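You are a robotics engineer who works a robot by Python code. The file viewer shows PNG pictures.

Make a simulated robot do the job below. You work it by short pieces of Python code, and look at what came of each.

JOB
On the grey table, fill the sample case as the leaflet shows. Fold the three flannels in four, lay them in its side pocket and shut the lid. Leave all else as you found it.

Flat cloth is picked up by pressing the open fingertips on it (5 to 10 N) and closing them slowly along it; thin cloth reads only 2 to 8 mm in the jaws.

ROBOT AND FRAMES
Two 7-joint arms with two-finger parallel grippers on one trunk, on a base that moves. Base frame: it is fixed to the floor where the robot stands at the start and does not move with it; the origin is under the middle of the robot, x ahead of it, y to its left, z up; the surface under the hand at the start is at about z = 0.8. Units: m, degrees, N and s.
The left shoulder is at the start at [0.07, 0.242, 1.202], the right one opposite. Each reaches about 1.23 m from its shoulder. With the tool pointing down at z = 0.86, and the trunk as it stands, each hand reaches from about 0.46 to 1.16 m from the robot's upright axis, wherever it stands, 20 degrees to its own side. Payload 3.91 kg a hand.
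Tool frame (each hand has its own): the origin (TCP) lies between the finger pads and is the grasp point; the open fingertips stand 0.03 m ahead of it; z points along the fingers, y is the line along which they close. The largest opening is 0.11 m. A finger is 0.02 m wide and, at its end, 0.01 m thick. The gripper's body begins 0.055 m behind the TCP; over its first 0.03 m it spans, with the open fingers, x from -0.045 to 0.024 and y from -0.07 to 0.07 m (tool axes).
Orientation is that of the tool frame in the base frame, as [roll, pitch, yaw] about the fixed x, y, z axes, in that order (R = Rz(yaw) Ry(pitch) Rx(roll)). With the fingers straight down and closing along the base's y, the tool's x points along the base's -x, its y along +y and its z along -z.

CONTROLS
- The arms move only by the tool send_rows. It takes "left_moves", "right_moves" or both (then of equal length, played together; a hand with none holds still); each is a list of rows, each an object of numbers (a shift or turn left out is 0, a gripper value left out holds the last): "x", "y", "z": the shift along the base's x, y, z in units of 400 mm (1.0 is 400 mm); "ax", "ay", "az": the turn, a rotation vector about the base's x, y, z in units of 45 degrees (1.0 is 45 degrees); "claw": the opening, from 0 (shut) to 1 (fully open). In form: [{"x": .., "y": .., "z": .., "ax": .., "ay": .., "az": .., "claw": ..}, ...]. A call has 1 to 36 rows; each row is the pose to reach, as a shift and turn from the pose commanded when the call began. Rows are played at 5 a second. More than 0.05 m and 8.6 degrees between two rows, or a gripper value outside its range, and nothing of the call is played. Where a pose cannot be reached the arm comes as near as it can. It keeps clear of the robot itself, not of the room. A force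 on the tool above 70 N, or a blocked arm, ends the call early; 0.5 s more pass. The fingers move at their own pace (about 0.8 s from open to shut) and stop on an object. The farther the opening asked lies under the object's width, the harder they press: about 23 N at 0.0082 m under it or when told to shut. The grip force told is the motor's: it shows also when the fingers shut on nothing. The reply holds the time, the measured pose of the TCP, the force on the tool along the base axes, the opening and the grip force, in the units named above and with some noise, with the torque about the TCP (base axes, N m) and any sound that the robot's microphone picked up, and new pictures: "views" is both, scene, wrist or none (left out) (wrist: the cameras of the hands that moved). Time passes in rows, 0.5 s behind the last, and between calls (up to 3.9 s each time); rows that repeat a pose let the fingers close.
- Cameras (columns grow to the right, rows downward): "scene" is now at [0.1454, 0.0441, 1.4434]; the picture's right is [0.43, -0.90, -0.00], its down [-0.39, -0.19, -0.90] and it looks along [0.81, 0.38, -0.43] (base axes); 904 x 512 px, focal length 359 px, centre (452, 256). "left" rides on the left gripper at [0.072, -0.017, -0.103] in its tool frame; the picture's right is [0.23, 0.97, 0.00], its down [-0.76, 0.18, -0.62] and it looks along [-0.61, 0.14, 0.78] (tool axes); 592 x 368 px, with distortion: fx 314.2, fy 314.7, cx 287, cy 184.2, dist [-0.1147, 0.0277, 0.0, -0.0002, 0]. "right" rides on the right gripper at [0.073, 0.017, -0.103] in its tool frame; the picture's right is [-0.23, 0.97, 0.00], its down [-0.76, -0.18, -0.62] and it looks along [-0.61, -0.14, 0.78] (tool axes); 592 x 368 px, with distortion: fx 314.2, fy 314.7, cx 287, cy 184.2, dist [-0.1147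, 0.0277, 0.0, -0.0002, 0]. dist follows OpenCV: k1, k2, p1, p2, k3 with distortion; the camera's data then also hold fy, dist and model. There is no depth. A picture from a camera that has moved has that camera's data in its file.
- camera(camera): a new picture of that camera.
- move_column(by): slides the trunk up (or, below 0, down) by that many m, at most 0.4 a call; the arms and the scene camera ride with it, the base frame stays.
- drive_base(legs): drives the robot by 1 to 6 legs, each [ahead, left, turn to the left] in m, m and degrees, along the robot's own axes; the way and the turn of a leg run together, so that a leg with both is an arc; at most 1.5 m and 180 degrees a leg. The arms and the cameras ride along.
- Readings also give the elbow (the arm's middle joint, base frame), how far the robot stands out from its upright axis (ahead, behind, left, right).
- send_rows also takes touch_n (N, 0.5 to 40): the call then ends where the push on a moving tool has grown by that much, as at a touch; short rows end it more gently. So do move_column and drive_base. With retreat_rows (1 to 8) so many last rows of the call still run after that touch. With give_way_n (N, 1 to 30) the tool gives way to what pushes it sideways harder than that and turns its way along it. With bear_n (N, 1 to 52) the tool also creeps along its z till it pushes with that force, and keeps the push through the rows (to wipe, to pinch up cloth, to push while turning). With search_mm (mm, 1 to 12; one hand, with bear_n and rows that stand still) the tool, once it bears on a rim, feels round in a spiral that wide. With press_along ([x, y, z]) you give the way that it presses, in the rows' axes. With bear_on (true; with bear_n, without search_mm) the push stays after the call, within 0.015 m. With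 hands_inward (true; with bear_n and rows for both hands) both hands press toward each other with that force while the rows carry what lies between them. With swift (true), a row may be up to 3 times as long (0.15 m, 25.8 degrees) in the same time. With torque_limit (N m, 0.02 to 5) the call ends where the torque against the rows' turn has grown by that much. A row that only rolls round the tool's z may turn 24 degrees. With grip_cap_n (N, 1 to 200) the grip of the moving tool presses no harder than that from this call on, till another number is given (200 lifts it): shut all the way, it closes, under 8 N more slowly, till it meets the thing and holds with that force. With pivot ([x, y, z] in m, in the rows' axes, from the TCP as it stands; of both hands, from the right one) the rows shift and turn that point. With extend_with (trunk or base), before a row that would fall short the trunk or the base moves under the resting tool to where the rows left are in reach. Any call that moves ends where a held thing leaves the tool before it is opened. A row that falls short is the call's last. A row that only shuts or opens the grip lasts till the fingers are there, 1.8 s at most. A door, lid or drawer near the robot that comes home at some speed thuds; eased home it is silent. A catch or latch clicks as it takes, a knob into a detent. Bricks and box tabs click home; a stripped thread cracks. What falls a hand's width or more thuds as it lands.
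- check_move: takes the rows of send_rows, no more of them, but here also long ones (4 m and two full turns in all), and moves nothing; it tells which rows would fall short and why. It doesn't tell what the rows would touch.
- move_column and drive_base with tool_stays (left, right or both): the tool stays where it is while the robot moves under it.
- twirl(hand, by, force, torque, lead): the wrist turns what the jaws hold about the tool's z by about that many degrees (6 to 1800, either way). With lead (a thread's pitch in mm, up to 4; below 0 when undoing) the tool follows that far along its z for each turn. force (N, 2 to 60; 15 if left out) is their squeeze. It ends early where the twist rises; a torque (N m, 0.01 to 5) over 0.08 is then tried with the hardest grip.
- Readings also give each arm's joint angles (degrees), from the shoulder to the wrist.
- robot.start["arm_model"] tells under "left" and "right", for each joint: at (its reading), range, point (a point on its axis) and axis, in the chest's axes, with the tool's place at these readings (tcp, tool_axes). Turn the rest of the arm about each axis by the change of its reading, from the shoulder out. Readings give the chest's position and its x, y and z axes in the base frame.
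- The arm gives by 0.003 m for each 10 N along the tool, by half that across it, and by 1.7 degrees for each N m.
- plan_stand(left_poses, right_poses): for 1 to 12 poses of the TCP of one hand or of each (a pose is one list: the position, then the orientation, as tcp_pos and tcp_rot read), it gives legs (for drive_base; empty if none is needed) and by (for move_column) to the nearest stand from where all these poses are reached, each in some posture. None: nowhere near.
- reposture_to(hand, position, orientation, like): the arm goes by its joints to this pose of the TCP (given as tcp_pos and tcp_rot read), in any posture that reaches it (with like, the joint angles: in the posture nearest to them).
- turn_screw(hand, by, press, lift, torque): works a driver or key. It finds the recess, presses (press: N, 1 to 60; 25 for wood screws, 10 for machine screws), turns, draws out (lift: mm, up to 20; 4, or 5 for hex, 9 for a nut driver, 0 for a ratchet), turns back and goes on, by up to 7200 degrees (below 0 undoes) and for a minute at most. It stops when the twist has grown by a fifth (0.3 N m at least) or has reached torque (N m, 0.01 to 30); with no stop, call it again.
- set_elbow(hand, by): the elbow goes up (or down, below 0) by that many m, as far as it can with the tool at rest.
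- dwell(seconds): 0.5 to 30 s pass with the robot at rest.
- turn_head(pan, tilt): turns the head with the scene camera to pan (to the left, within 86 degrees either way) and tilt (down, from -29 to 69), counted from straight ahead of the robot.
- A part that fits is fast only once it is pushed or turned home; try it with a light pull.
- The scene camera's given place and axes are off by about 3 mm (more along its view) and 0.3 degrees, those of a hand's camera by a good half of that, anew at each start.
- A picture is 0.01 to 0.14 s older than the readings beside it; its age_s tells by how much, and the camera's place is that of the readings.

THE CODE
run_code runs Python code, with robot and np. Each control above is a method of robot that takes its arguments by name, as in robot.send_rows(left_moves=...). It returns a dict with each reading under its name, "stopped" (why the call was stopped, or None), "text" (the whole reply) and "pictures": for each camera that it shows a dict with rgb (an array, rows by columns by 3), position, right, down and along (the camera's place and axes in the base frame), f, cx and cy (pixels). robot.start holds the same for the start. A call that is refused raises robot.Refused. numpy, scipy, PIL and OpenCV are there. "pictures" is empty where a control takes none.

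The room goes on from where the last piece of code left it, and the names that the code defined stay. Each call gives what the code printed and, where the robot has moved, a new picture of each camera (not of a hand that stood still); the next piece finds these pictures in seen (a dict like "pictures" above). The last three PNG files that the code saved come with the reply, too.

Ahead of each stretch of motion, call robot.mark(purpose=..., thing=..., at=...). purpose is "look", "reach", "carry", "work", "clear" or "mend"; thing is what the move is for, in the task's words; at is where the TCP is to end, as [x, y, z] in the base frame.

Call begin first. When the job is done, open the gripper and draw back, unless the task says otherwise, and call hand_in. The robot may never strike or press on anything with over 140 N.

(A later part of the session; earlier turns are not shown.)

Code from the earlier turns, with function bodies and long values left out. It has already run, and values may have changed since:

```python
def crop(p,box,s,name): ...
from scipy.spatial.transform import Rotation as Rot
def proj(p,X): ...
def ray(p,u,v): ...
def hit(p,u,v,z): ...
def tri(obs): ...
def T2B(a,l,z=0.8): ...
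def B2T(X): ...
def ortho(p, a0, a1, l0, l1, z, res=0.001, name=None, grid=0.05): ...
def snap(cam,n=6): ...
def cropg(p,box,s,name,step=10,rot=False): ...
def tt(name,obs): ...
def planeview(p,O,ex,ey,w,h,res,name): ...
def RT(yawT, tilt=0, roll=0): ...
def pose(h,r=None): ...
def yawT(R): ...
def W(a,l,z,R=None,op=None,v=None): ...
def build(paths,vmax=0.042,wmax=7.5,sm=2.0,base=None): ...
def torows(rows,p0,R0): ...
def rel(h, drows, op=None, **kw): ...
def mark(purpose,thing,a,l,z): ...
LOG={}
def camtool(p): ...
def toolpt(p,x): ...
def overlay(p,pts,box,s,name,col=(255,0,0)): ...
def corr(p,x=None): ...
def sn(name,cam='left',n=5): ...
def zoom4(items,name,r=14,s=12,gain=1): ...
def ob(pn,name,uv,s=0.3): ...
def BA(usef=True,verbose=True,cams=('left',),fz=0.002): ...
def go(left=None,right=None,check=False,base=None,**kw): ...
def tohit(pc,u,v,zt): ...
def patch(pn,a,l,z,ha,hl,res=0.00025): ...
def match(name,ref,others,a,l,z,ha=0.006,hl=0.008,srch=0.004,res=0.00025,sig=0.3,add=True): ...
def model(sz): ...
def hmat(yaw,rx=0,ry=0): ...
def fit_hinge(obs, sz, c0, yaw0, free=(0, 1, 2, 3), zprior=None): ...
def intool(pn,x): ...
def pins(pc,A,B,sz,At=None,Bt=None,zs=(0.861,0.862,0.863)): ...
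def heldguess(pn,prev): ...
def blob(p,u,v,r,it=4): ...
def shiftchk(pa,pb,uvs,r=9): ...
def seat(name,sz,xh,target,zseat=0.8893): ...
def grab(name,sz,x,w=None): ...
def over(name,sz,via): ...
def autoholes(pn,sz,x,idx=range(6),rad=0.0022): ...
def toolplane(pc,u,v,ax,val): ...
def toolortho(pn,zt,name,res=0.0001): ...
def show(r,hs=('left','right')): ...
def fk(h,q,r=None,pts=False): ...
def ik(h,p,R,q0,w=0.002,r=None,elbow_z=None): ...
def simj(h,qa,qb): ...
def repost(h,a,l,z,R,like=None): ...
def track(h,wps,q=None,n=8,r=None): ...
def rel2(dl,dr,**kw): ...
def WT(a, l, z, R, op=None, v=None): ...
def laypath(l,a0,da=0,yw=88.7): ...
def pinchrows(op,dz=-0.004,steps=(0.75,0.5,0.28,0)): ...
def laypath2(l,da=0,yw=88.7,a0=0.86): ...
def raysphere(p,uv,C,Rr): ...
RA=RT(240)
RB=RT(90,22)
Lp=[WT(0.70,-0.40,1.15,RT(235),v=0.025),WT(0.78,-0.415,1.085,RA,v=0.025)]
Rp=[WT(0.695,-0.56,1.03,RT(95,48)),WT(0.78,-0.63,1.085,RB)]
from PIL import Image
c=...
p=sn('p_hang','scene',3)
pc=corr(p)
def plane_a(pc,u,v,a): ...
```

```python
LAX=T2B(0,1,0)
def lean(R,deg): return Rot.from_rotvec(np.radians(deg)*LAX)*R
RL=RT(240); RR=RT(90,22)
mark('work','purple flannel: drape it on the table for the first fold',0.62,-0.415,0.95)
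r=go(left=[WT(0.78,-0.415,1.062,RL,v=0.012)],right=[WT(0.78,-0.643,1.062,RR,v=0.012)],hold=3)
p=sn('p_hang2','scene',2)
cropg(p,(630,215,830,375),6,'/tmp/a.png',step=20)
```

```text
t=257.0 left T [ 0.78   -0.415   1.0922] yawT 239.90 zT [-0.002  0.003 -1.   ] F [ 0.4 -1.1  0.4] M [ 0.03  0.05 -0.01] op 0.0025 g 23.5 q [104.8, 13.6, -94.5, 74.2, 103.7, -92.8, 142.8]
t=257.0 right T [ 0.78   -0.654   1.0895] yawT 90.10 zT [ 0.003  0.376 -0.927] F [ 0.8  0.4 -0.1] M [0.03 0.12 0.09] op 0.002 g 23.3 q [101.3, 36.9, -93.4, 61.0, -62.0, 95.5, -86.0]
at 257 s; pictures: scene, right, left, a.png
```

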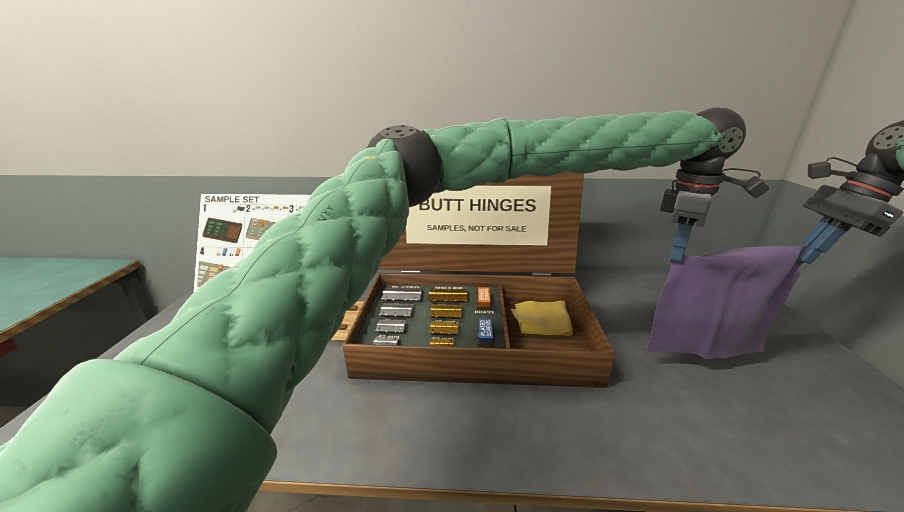

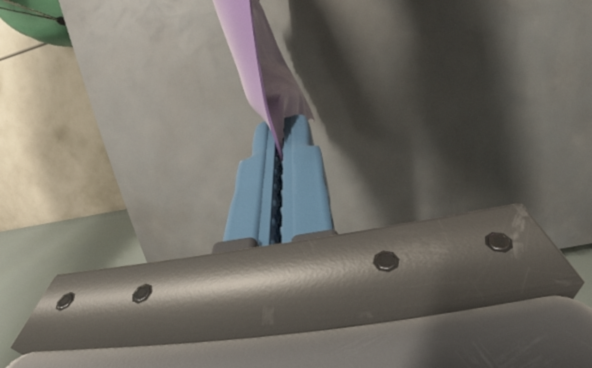

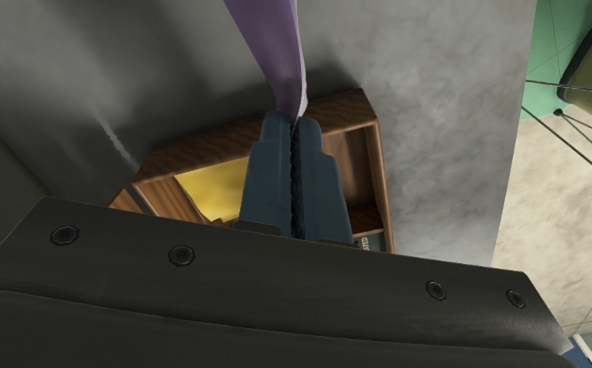

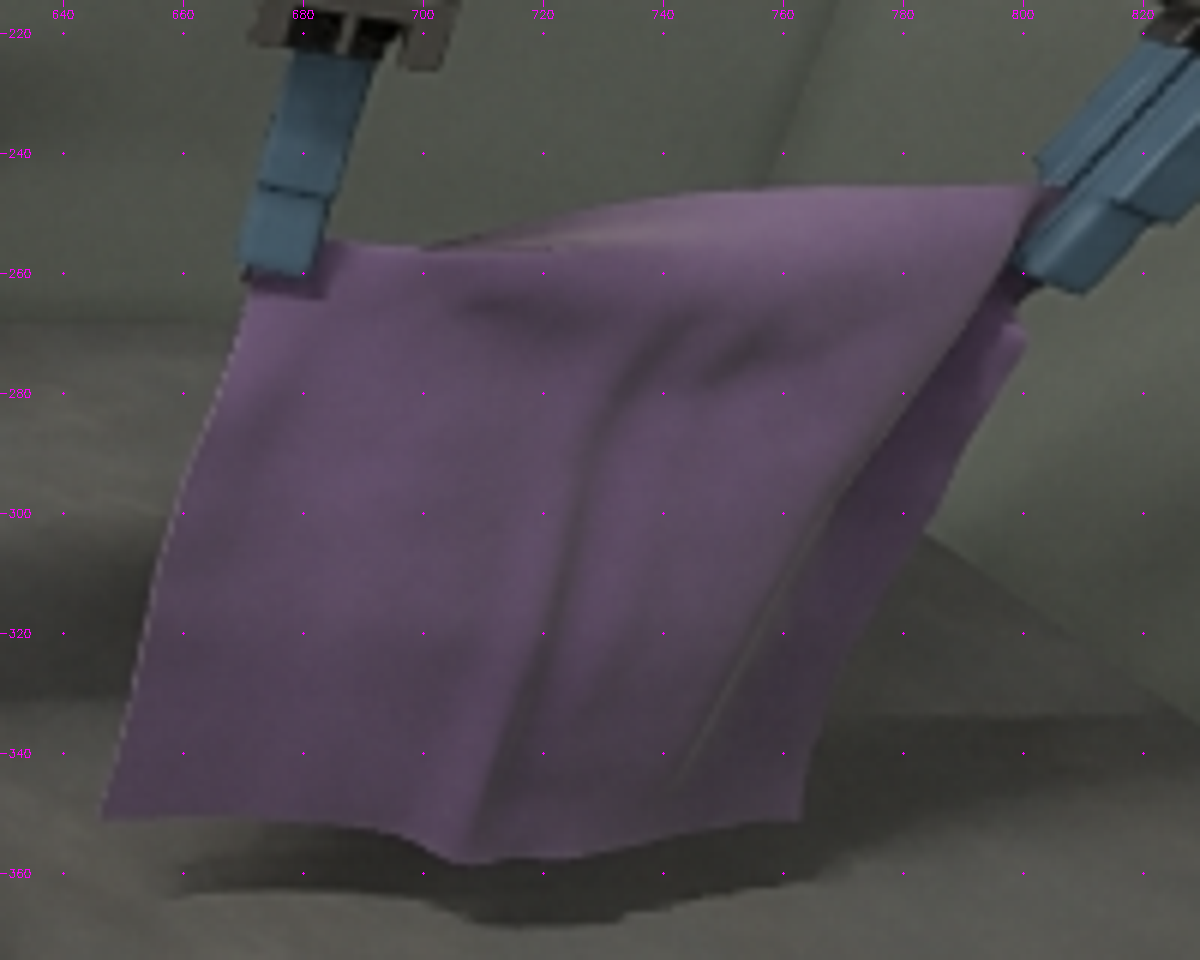

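```python
path=[(0.758,1.038,0.016),(0.70,0.99,0.024),(0.635,0.94,0.024),(0.605,0.915,0.016)]
Lw=[WT(a,-0.415,z,RL,v=v) for a,z,v in path]; Rw=[WT(a,-0.643,z,RR,v=v) for a,z,v in path]
r=go(left=Lw,right=Rw,check=True)
if 'short' not in r['text'].lower() or True:
    pass
```

```text
14 rows every row is in reach
at 257 s; pictures: scene
```

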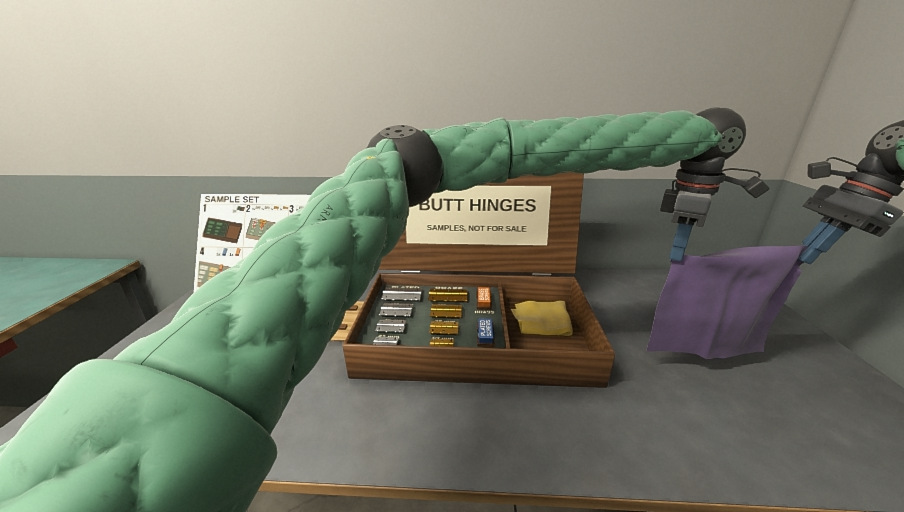

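```python
r=go(left=Lw,right=Rw)
p=sn('p_dr','scene',2); pl=sn('p_drl','left',2); pr=sn('p_drr','right',2)
cropg(p,(630,260,904,450),5,'/tmp/a.png',step=20)
ims=[ortho(corr(x),0.55,0.85,-0.75,-0.33,0.802,0.0007,f'/tmp/o{i}.png') for i,x in enumerate((p,pl,pr))]
Image.fromarray(np.vstack([np.array(Image.open(f'/tmp/o{i}.png')) for i in range(3)])).save('/tmp/b.png')
import os
for i in range(3): os.remove(f'/tmp/o{i}.png')
```

```text
t=260.6 left T [ 0.6051 -0.4148  0.9445] yawT 239.90 zT [-0.003  0.002 -1.   ] F [-0.  -0.5  0.3] M [-0.04 -0.01  0.  ] op 0.0025 g 22.8 q [99.4, 13.9, -99.1, 96.8, 98.0, -82.0, 164.1]
t=260.6 right T [ 0.6047 -0.654   0.9428] yawT 90.10 zT [ 0.003  0.375 -0.927] F [0.7 0.5 0.1] M [0.   0.11 0.07] op 0.002 g 22.7 q [95.2, 57.8, -96.6, 91.7, -66.1, 83.1, -80.7]
at 261 s; pictures: scene, right, left, a.png, b.png
```

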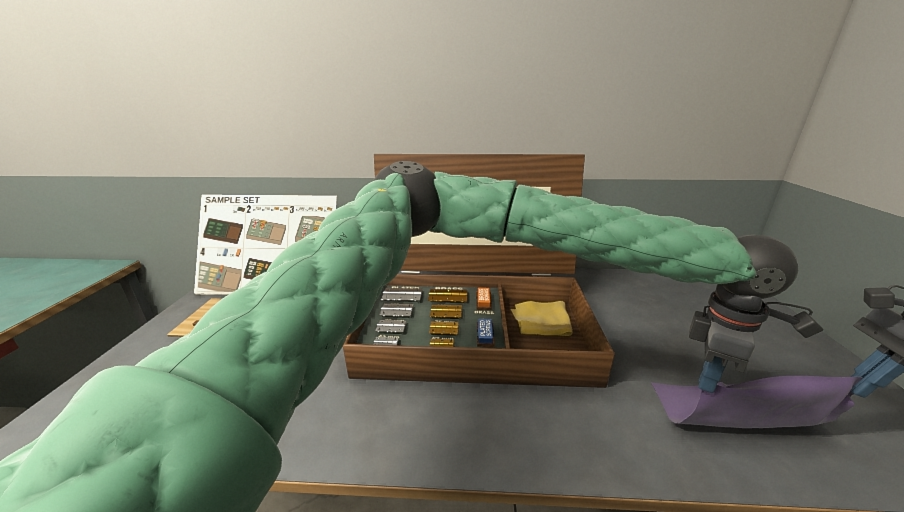

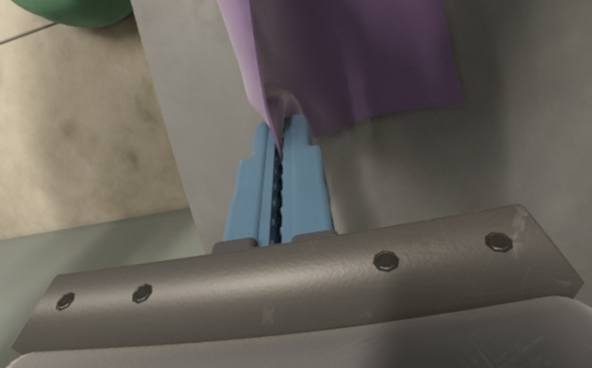

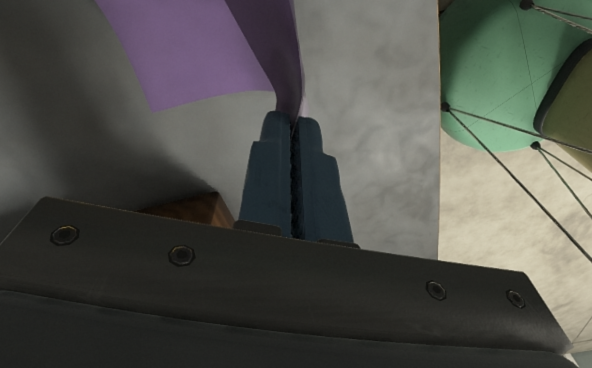

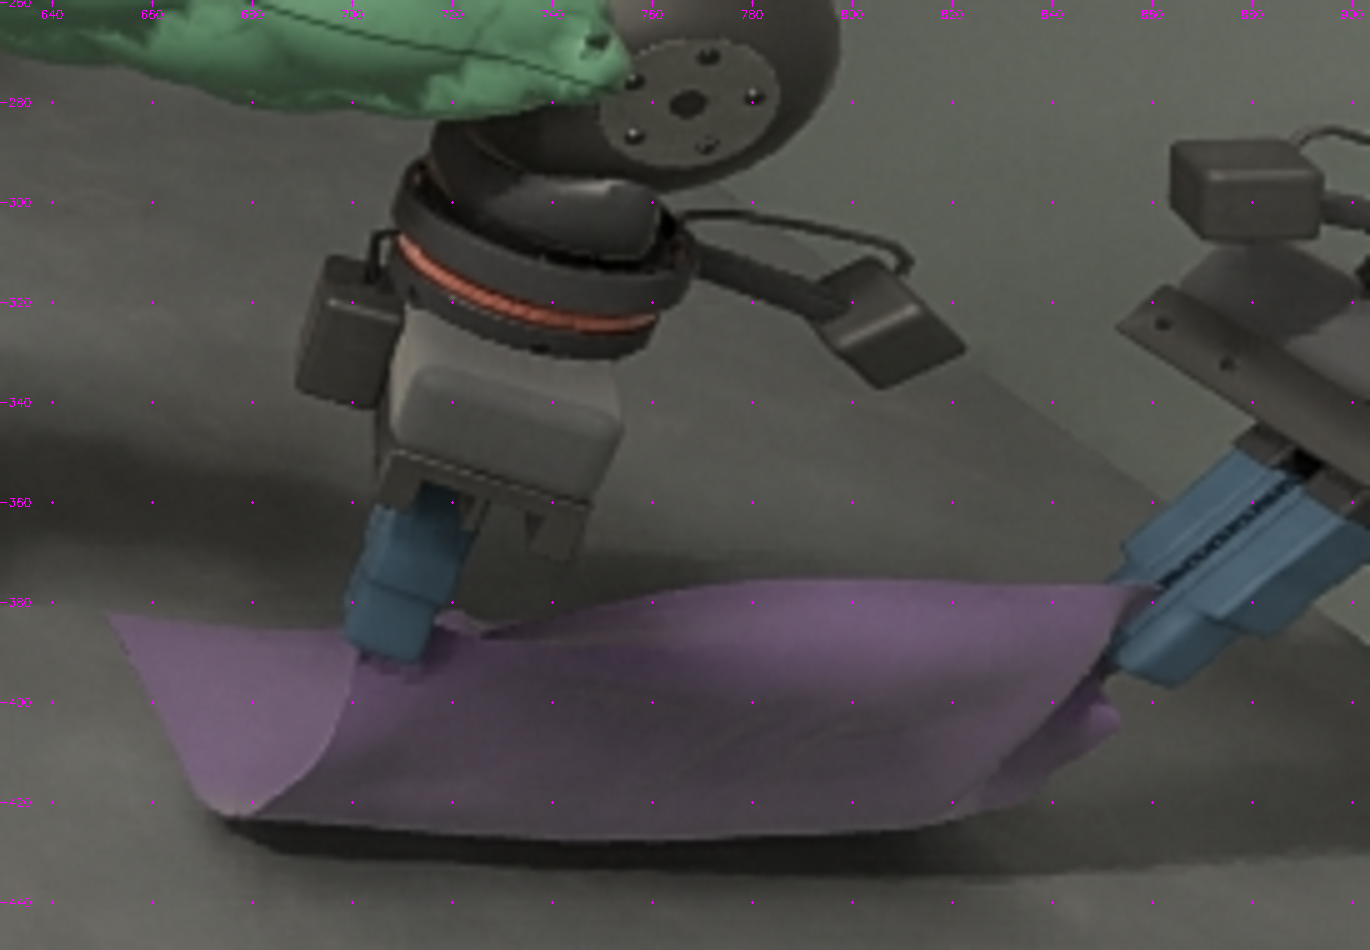

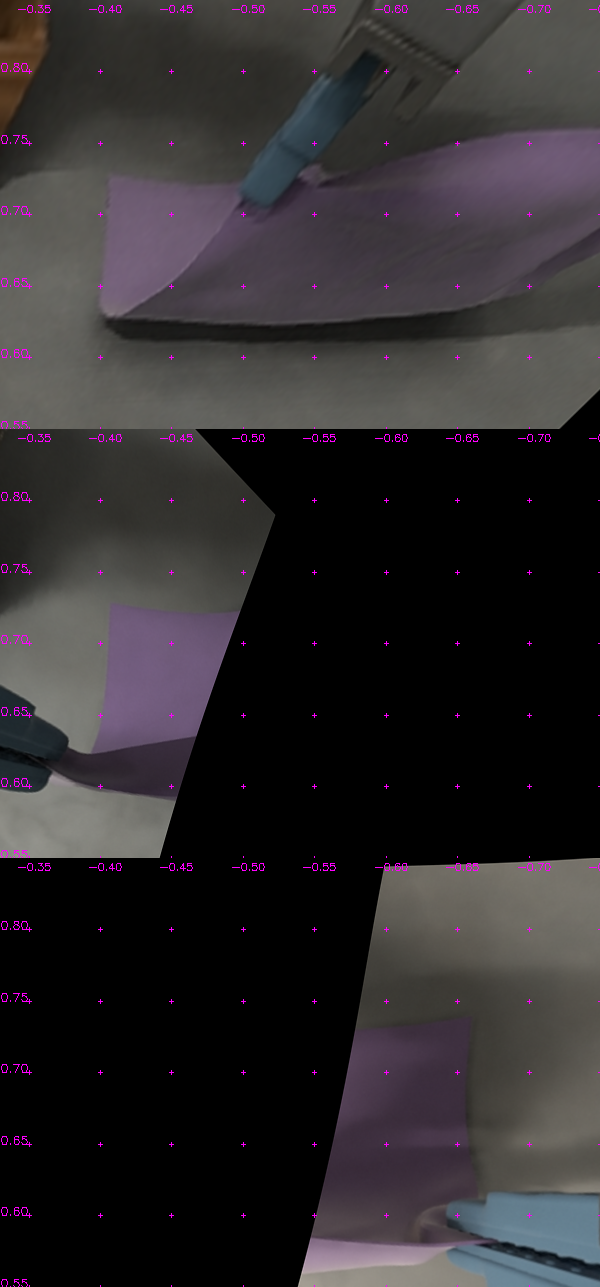

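```python
mark('work','purple flannel: fold the held edge onto the free edge',0.73,-0.415,0.842)
path=[(0.655,0.902,6,0.02),(0.698,0.865,13,0.018),(0.716,0.832,18,0.012),(0.720,0.815,20,0.008)]
Lw=[WT(a,-0.416,z,lean(RL,t),v=v) for a,z,t,v in path]; Rw=[WT(a+0.003,-0.644,z+0.003,lean(RR,t),v=v) for a,z,t,v in path]
r=go(left=Lw,right=Rw,check=True)
if 'every row is in reach' in r['text']:
    r=go(left=Lw,right=Rw)
    p=sn('p_f','scene',2); pl=sn('p_fl','left',2); pr=sn('p_fr','right',2)
    cropg(p,(630,300,904,470),5,'/tmp/a.png',step=20)
    def multi(ps,a0,a1,l0,l1,z,res,name,ax=0):
        ims=[]
        for x in ps:
            ortho(corr(x),a0,a1,l0,l1,z,res,'/tmp/_o.png'); ims.append(np.array(Image.open('/tmp/_o.png')))
        os.remove('/tmp/_o.png')
        Image.fromarray(np.concatenate(ims,ax)).save(name)
    multi((p,pl,pr),0.55,0.80,-0.75,-0.33,0.803,0.0006,'/tmp/b.png')
```

```text
14 rows every row is in reach
t=263.9 left T [ 0.7301 -0.4154  0.8434] yawT 241.50 zT [-0.341 -0.001 -0.94 ] F [-0.1 -0.5  0.3] M [-0.06 -0.04  0.03] op 0.0025 g 23.2 q [87.4, 13.7, -96.2, 73.9, 108.8, -85.1, 140.7]
t=263.9 right T [ 0.7327 -0.6551  0.8439] yawT 82.20 zT [-0.315  0.376 -0.872] F [0.5 0.7 0.5] M [-0.04  0.03  0.05] op 0.002 g 23.5 q [89.0, 35.4, -101.0, 59.2, -62.6, 97.9, -85.8]
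at 264 s; pictures: scene, right, left, a.png, b.png
```

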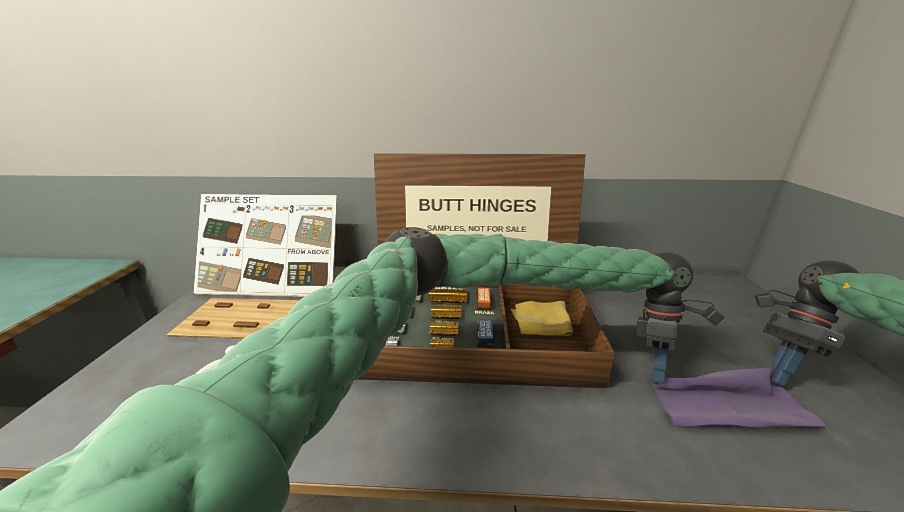

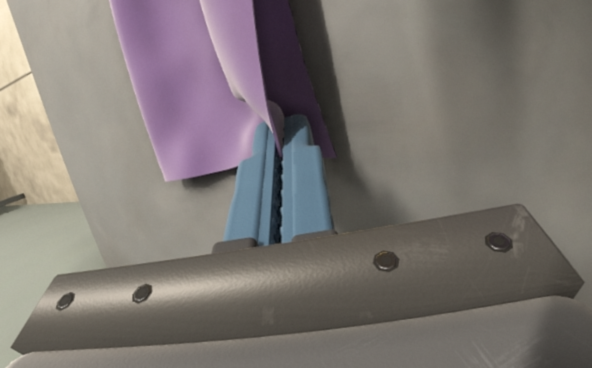

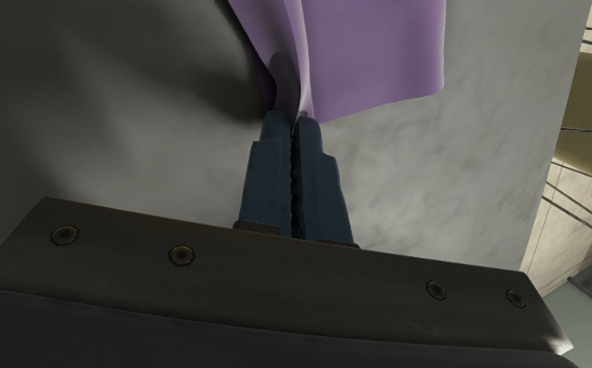

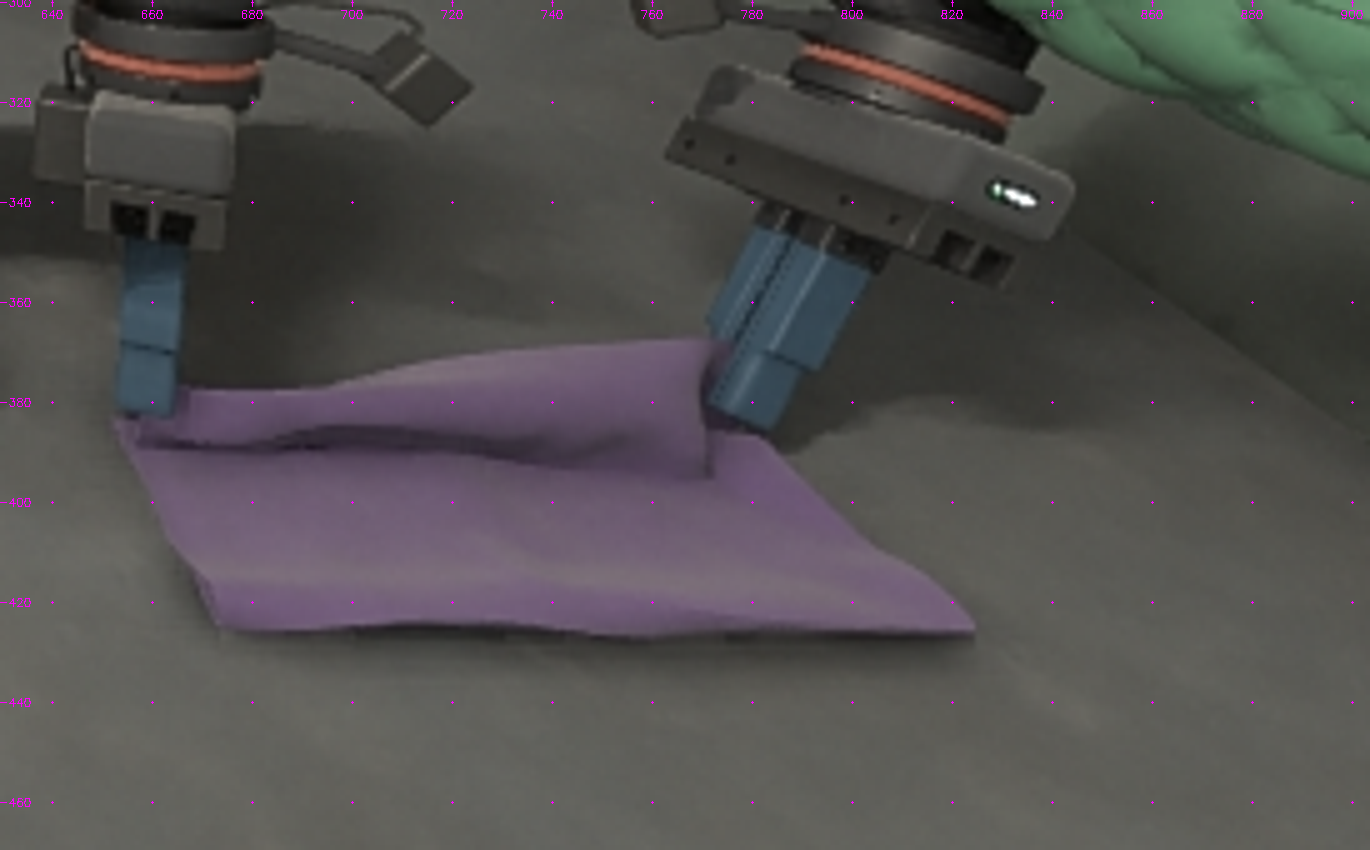

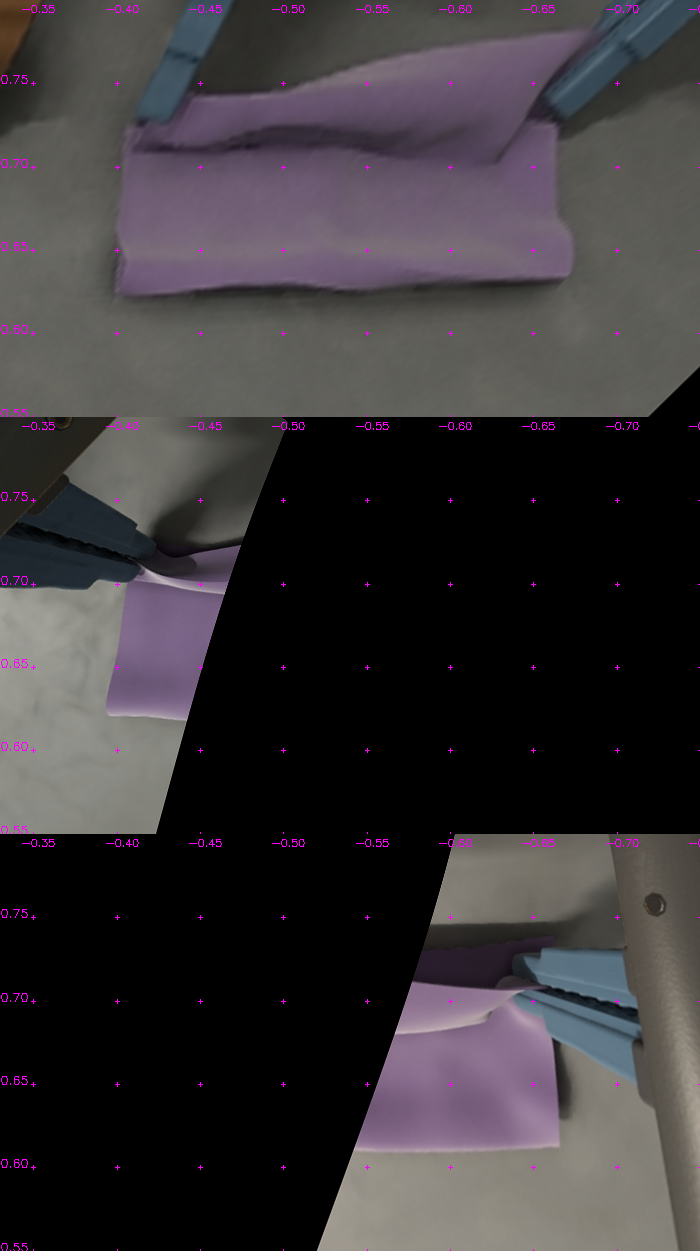

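```python
def hit_a(pc,u,v,a):
    o=B2T(np.array(pc['position'])); d=B2T(np.array(pc['position'])+ray(pc,u,v))-o
    return o+d*(a-o[0])/d[0]
pc=corr(LOG['p_hang2'])
for uv in [(647,351),(763,351),(707,358),(670,261),(685,255),(800,246)]:
    print(uv,np.round(hit_a(pc,*uv,0.78),3))
def bodylow(R,tipz):
    c=np.array([[x,y,z] for x in(-0.045,0.024) for y in(-0.07,0.07) for z in(-0.085,-0.115)])
    f=np.array([[x,y,0] for x in(-0.01,0.01) for y in(-0.021,0.021)])
    return round(tipz+R.apply(c)[:,2].min(),4), round(tipz+R.apply(f)[:,2].min(),4)
for t in (20,30,35,40): print(t,bodylow(lean(RL,t),0.815),bodylow(lean(RR,t),0.818))
cropg(LOG['p_fl'],(200,0,460,180),5,'/tmp/a.png',step=20)
cropg(LOG['p_fr'],(100,0,380,200),5,'/tmp/b.png',step=20)
cropg(LOG['p_drl'],(200,0,400,160),6,'/tmp/c.png',step=20)
```

```text
(647, 351) [ 0.78  -0.411  0.839]
(763, 351) [ 0.78  -0.65   0.847]
(707, 358) [ 0.78  -0.541  0.825]
(670, 261) [ 0.78  -0.405  1.057]
(685, 255) [ 0.78 -0.43  1.07]
(800, 246) [ 0.78  -0.628  1.091]
20 (np.float64(0.8664), np.float64(0.8071)) (np.float64(0.8523), np.float64(0.8073))
30 (np.float64(0.8471), np.float64(0.8034)) (np.float64(0.8367), np.float64(0.8043))
35 (np.float64(0.837), np.float64(0.8017)) (np.float64(0.8286), np.float64(0.8029))
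40 (np.float64(0.8267), np.float64(0.8001)) (np.float64(0.8205), np.float64(0.8016))
at 264 s; pictures: a.png, b.png, c.png
```

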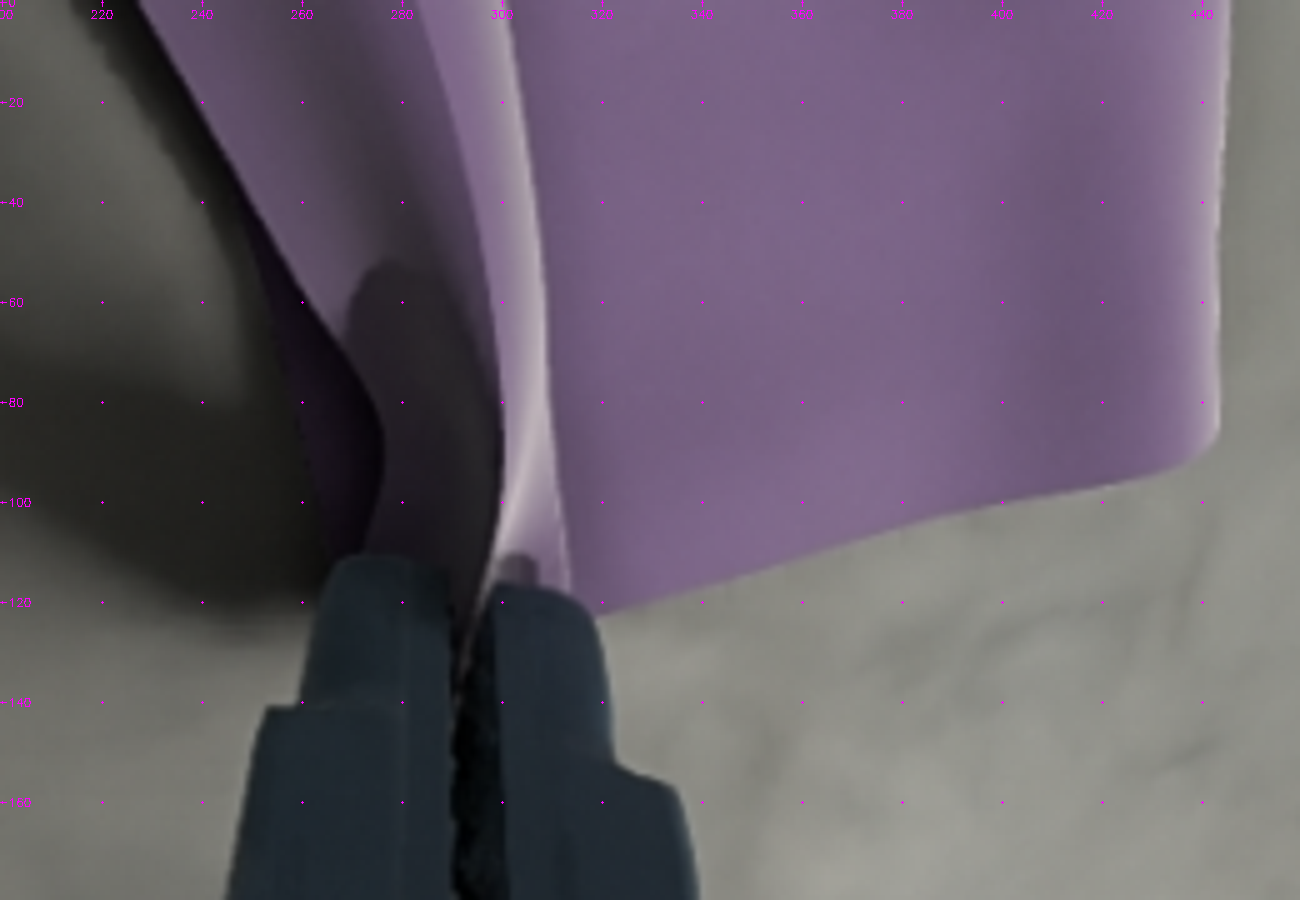

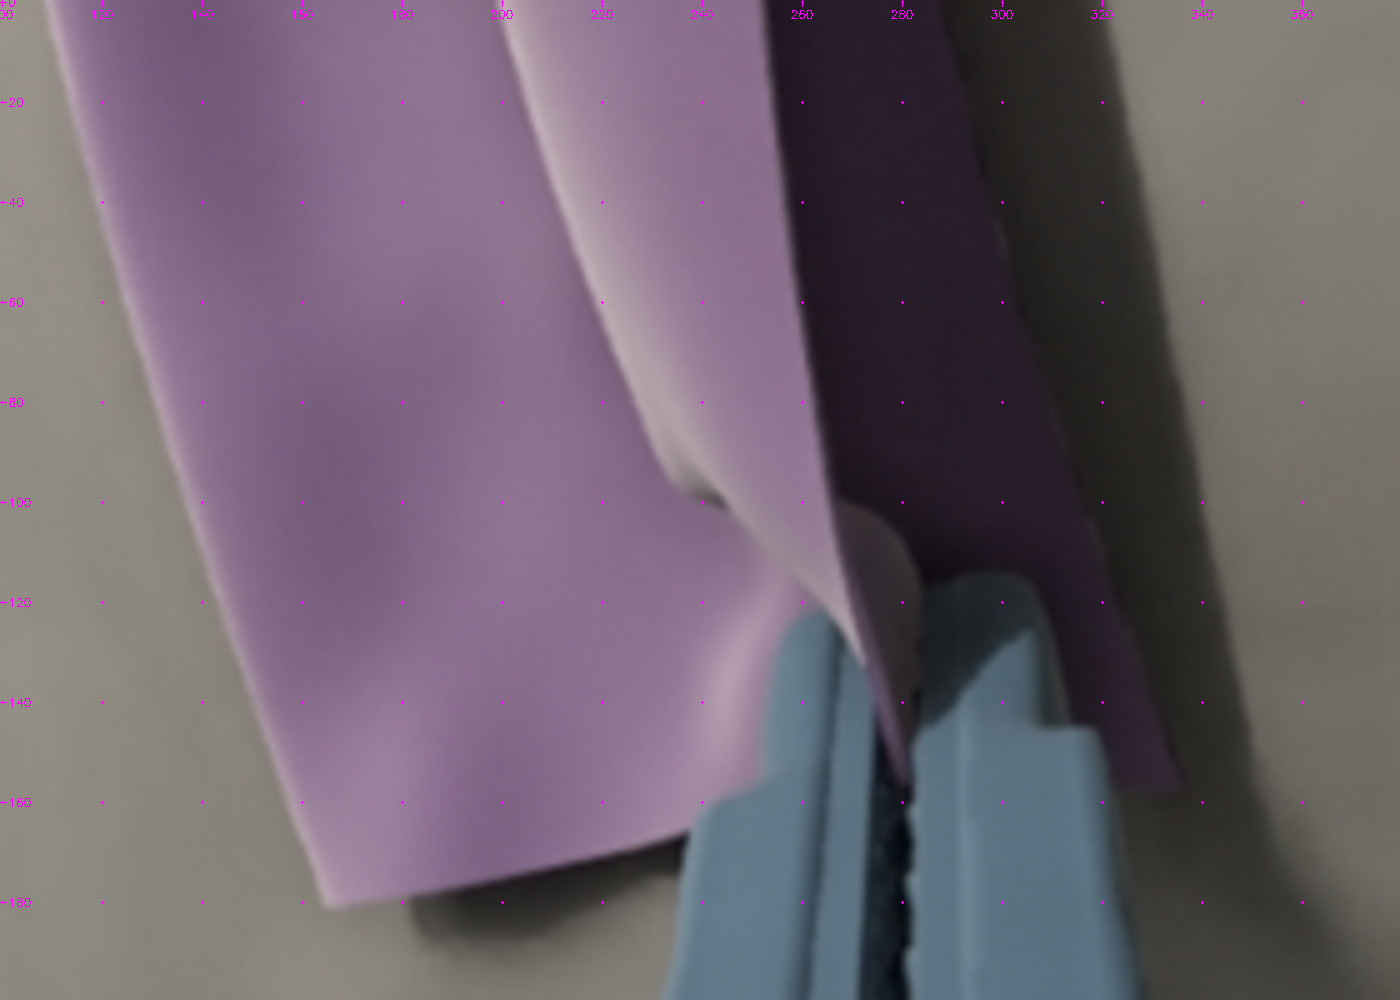

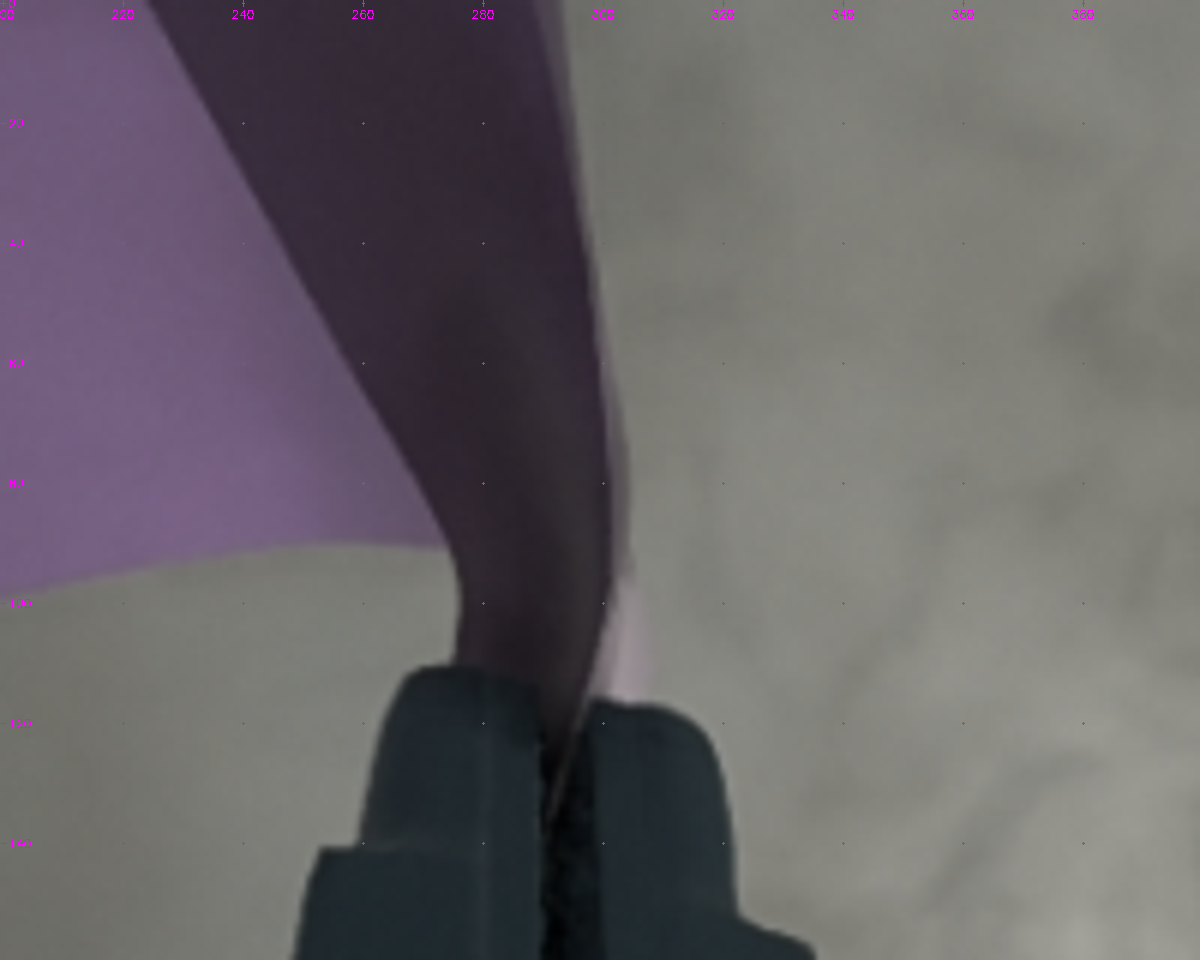

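```python
mark('mend','purple flannel: set the fold 1.5 cm nearer so that the edges meet',0.705,-0.415,0.845)
path=[(0.69,0.85,18,0.02),(0.635,0.882,15,0.02),(0.612,0.882,15,0.014),(0.655,0.868,22,0.018),(0.683,0.835,28,0.014),(0.690,0.818,30,0.008)]
Lw=[WT(a,-0.416,z,lean(RL,t),v=v) for a,z,t,v in path]; Rw=[WT(a+0.010,-0.644,z+0.002,lean(RR,t),v=v) for a,z,t,v in path]
r=go(left=Lw,right=Rw,check=True)
if 'every row is in reach' in r['text']:
    r=go(left=Lw,right=Rw)
    p=sn('p_f','scene',2); pl=sn('p_fl','left',2); pr=sn('p_fr','right',2)
    cropg(p,(630,300,904,470),5,'/tmp/a.png',step=20)
    multi((p,pl,pr),0.55,0.80,-0.75,-0.33,0.803,0.0006,'/tmp/b.png')
```

```text
18 rows every row is in reach
t=268.1 left T [ 0.7048 -0.4167  0.8444] yawT 243.50 zT [-0.496 -0.002 -0.868] F [-0.1 -0.1  0. ] M [-0.07 -0.03  0.05] op 0.0025 g 22.7 q [84.8, 13.5, -93.5, 72.8, 115.5, -88.2, 140.2]
t=268.1 right T [ 0.7135 -0.6552  0.8443] yawT 78.70 zT [-0.466  0.373 -0.802] F [0.9 0.5 0.8] M [-0.06  0.03  0.06] op 0.002 g 23.2 q [89.0, 33.8, -103.0, 56.7, -60.8, 106.5, -83.5]
at 268 s; pictures: scene, right, left, a.png, b.png
```

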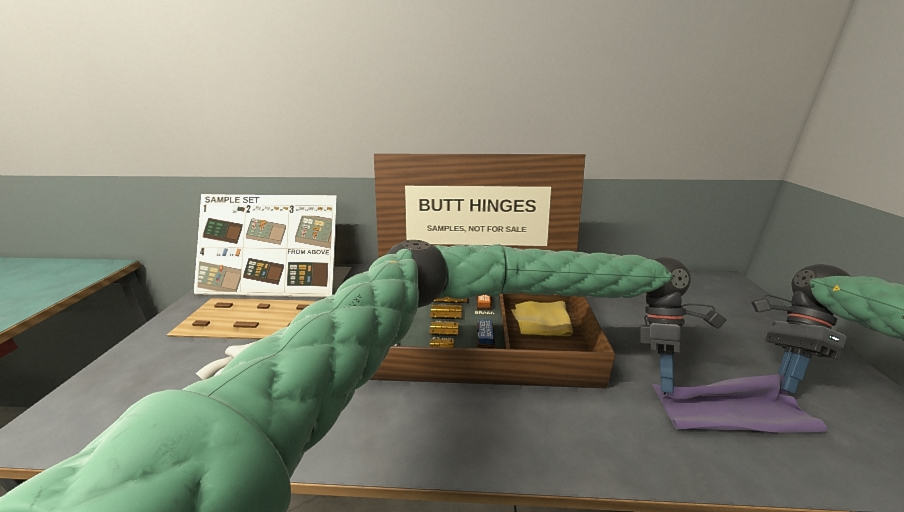

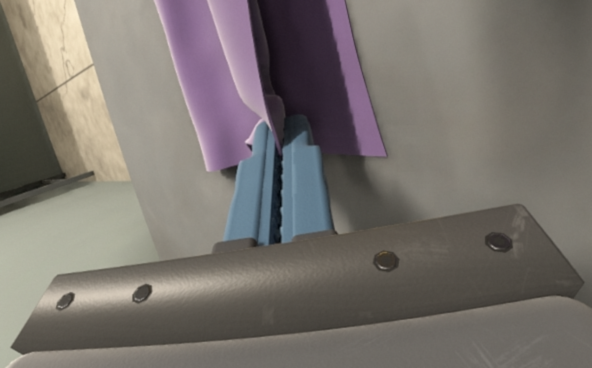

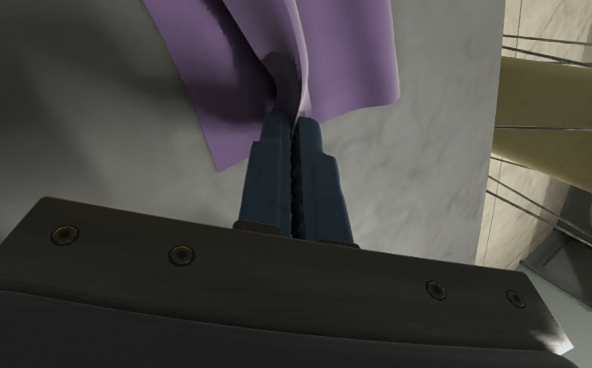

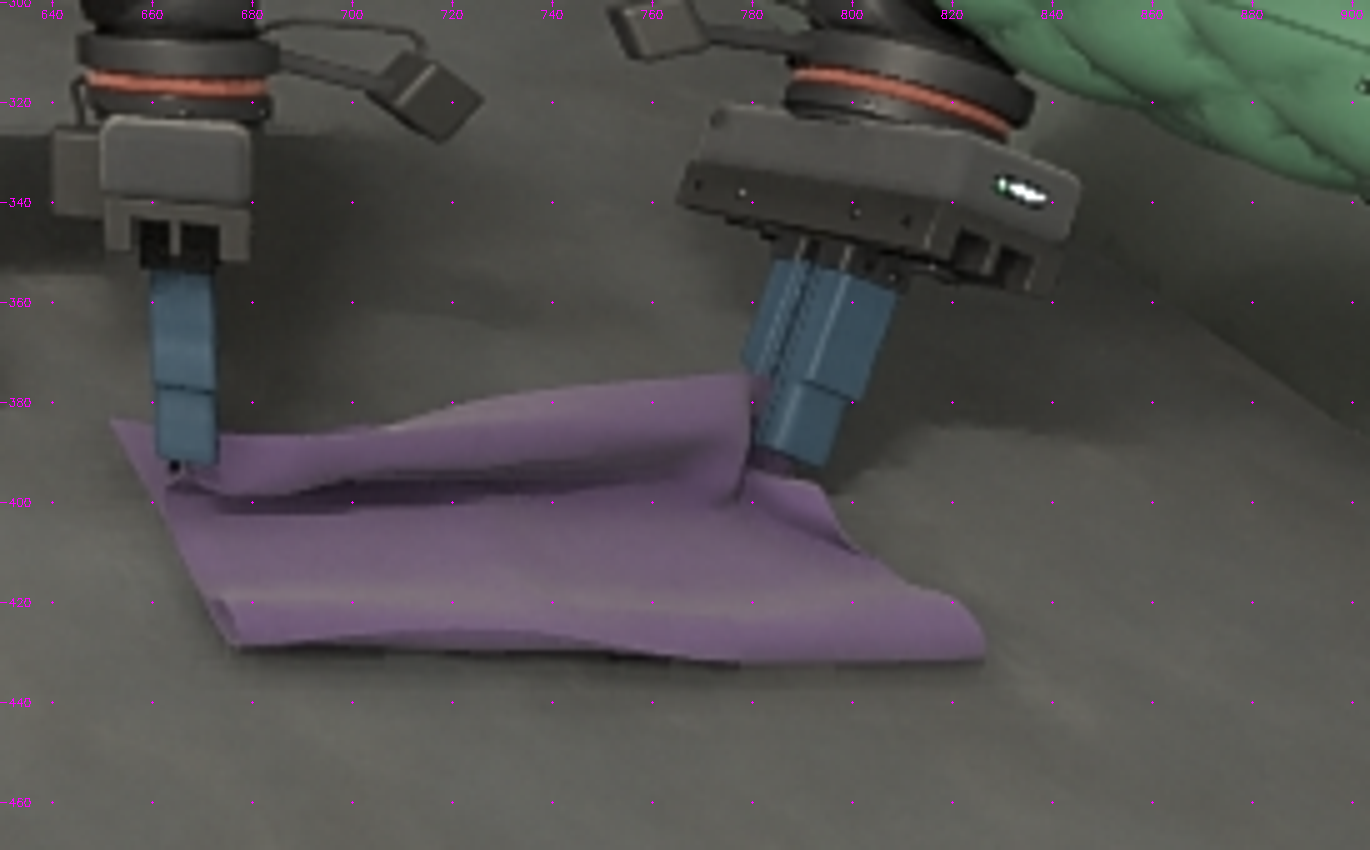

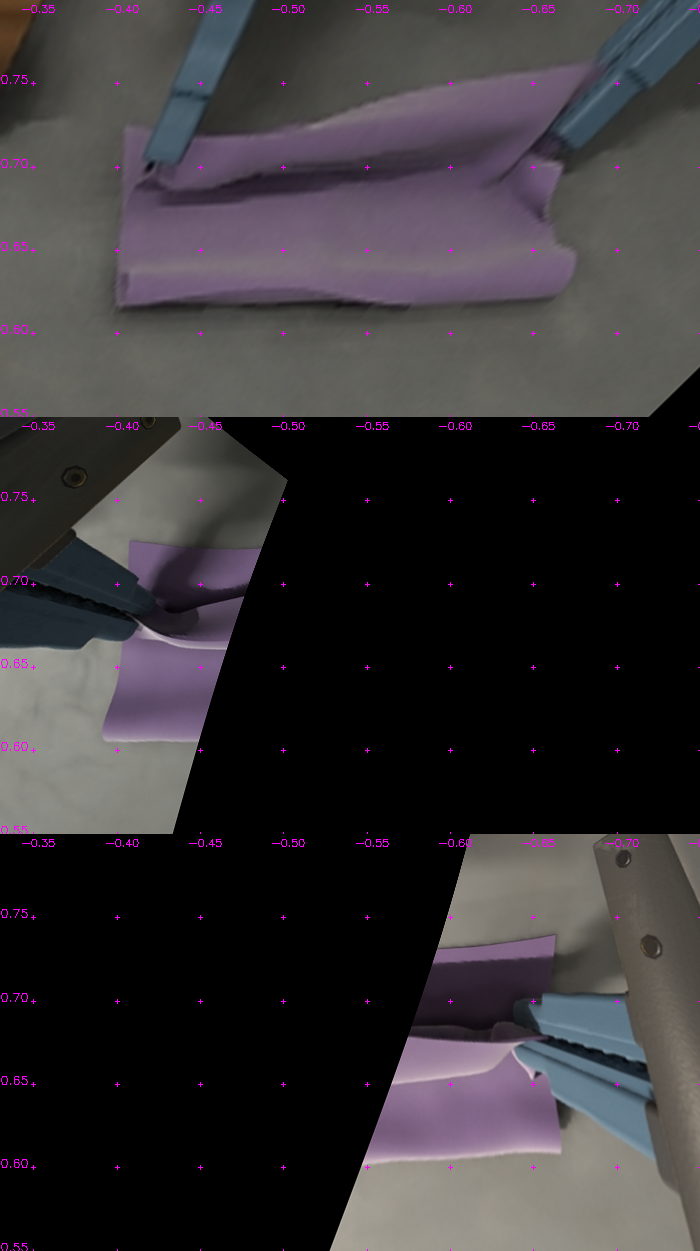

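```python
mark('clear','purple flannel: let go of the edge',0.74,-0.415,0.86)
r=rel2([(0.003,0,0,0),(0.007,0,0.001,0.016),(0.011,0,0.002,0.03),(0.012,0,0.003,0.03)],
       [(0.003,0,0,0),(0.008,0,0,0.014),(0.013,0,0.001,0.02),(0.016,0,0.001,0.02)])
p=sn('p_f','scene',2); pl=sn('p_fl','left',2); pr=sn('p_fr','right',2)
cropg(p,(630,300,904,470),5,'/tmp/a.png',step=20)
```

```text
t=269.4 left T [ 0.7167 -0.4168  0.8463] yawT 243.70 zT [-0.5   -0.001 -0.866] F [-0.1  0.4 -0.2] M [-0.06  0.02  0.04] op 0.0305 g 0.1 q [84.8, 13.2, -93.2, 71.0, 115.7, -89.2, 139.0]
t=269.4 right T [ 0.73   -0.6561  0.845 ] yawT 78.70 zT [-0.466  0.375 -0.802] F [0.8 0.  0.7] M [-0.05  0.04  0.04] op 0.0205 g 0.1 q [88.6, 31.5, -102.8, 52.6, -60.9, 107.5, -85.0]
at 269 s; pictures: scene, right, left, a.png
```

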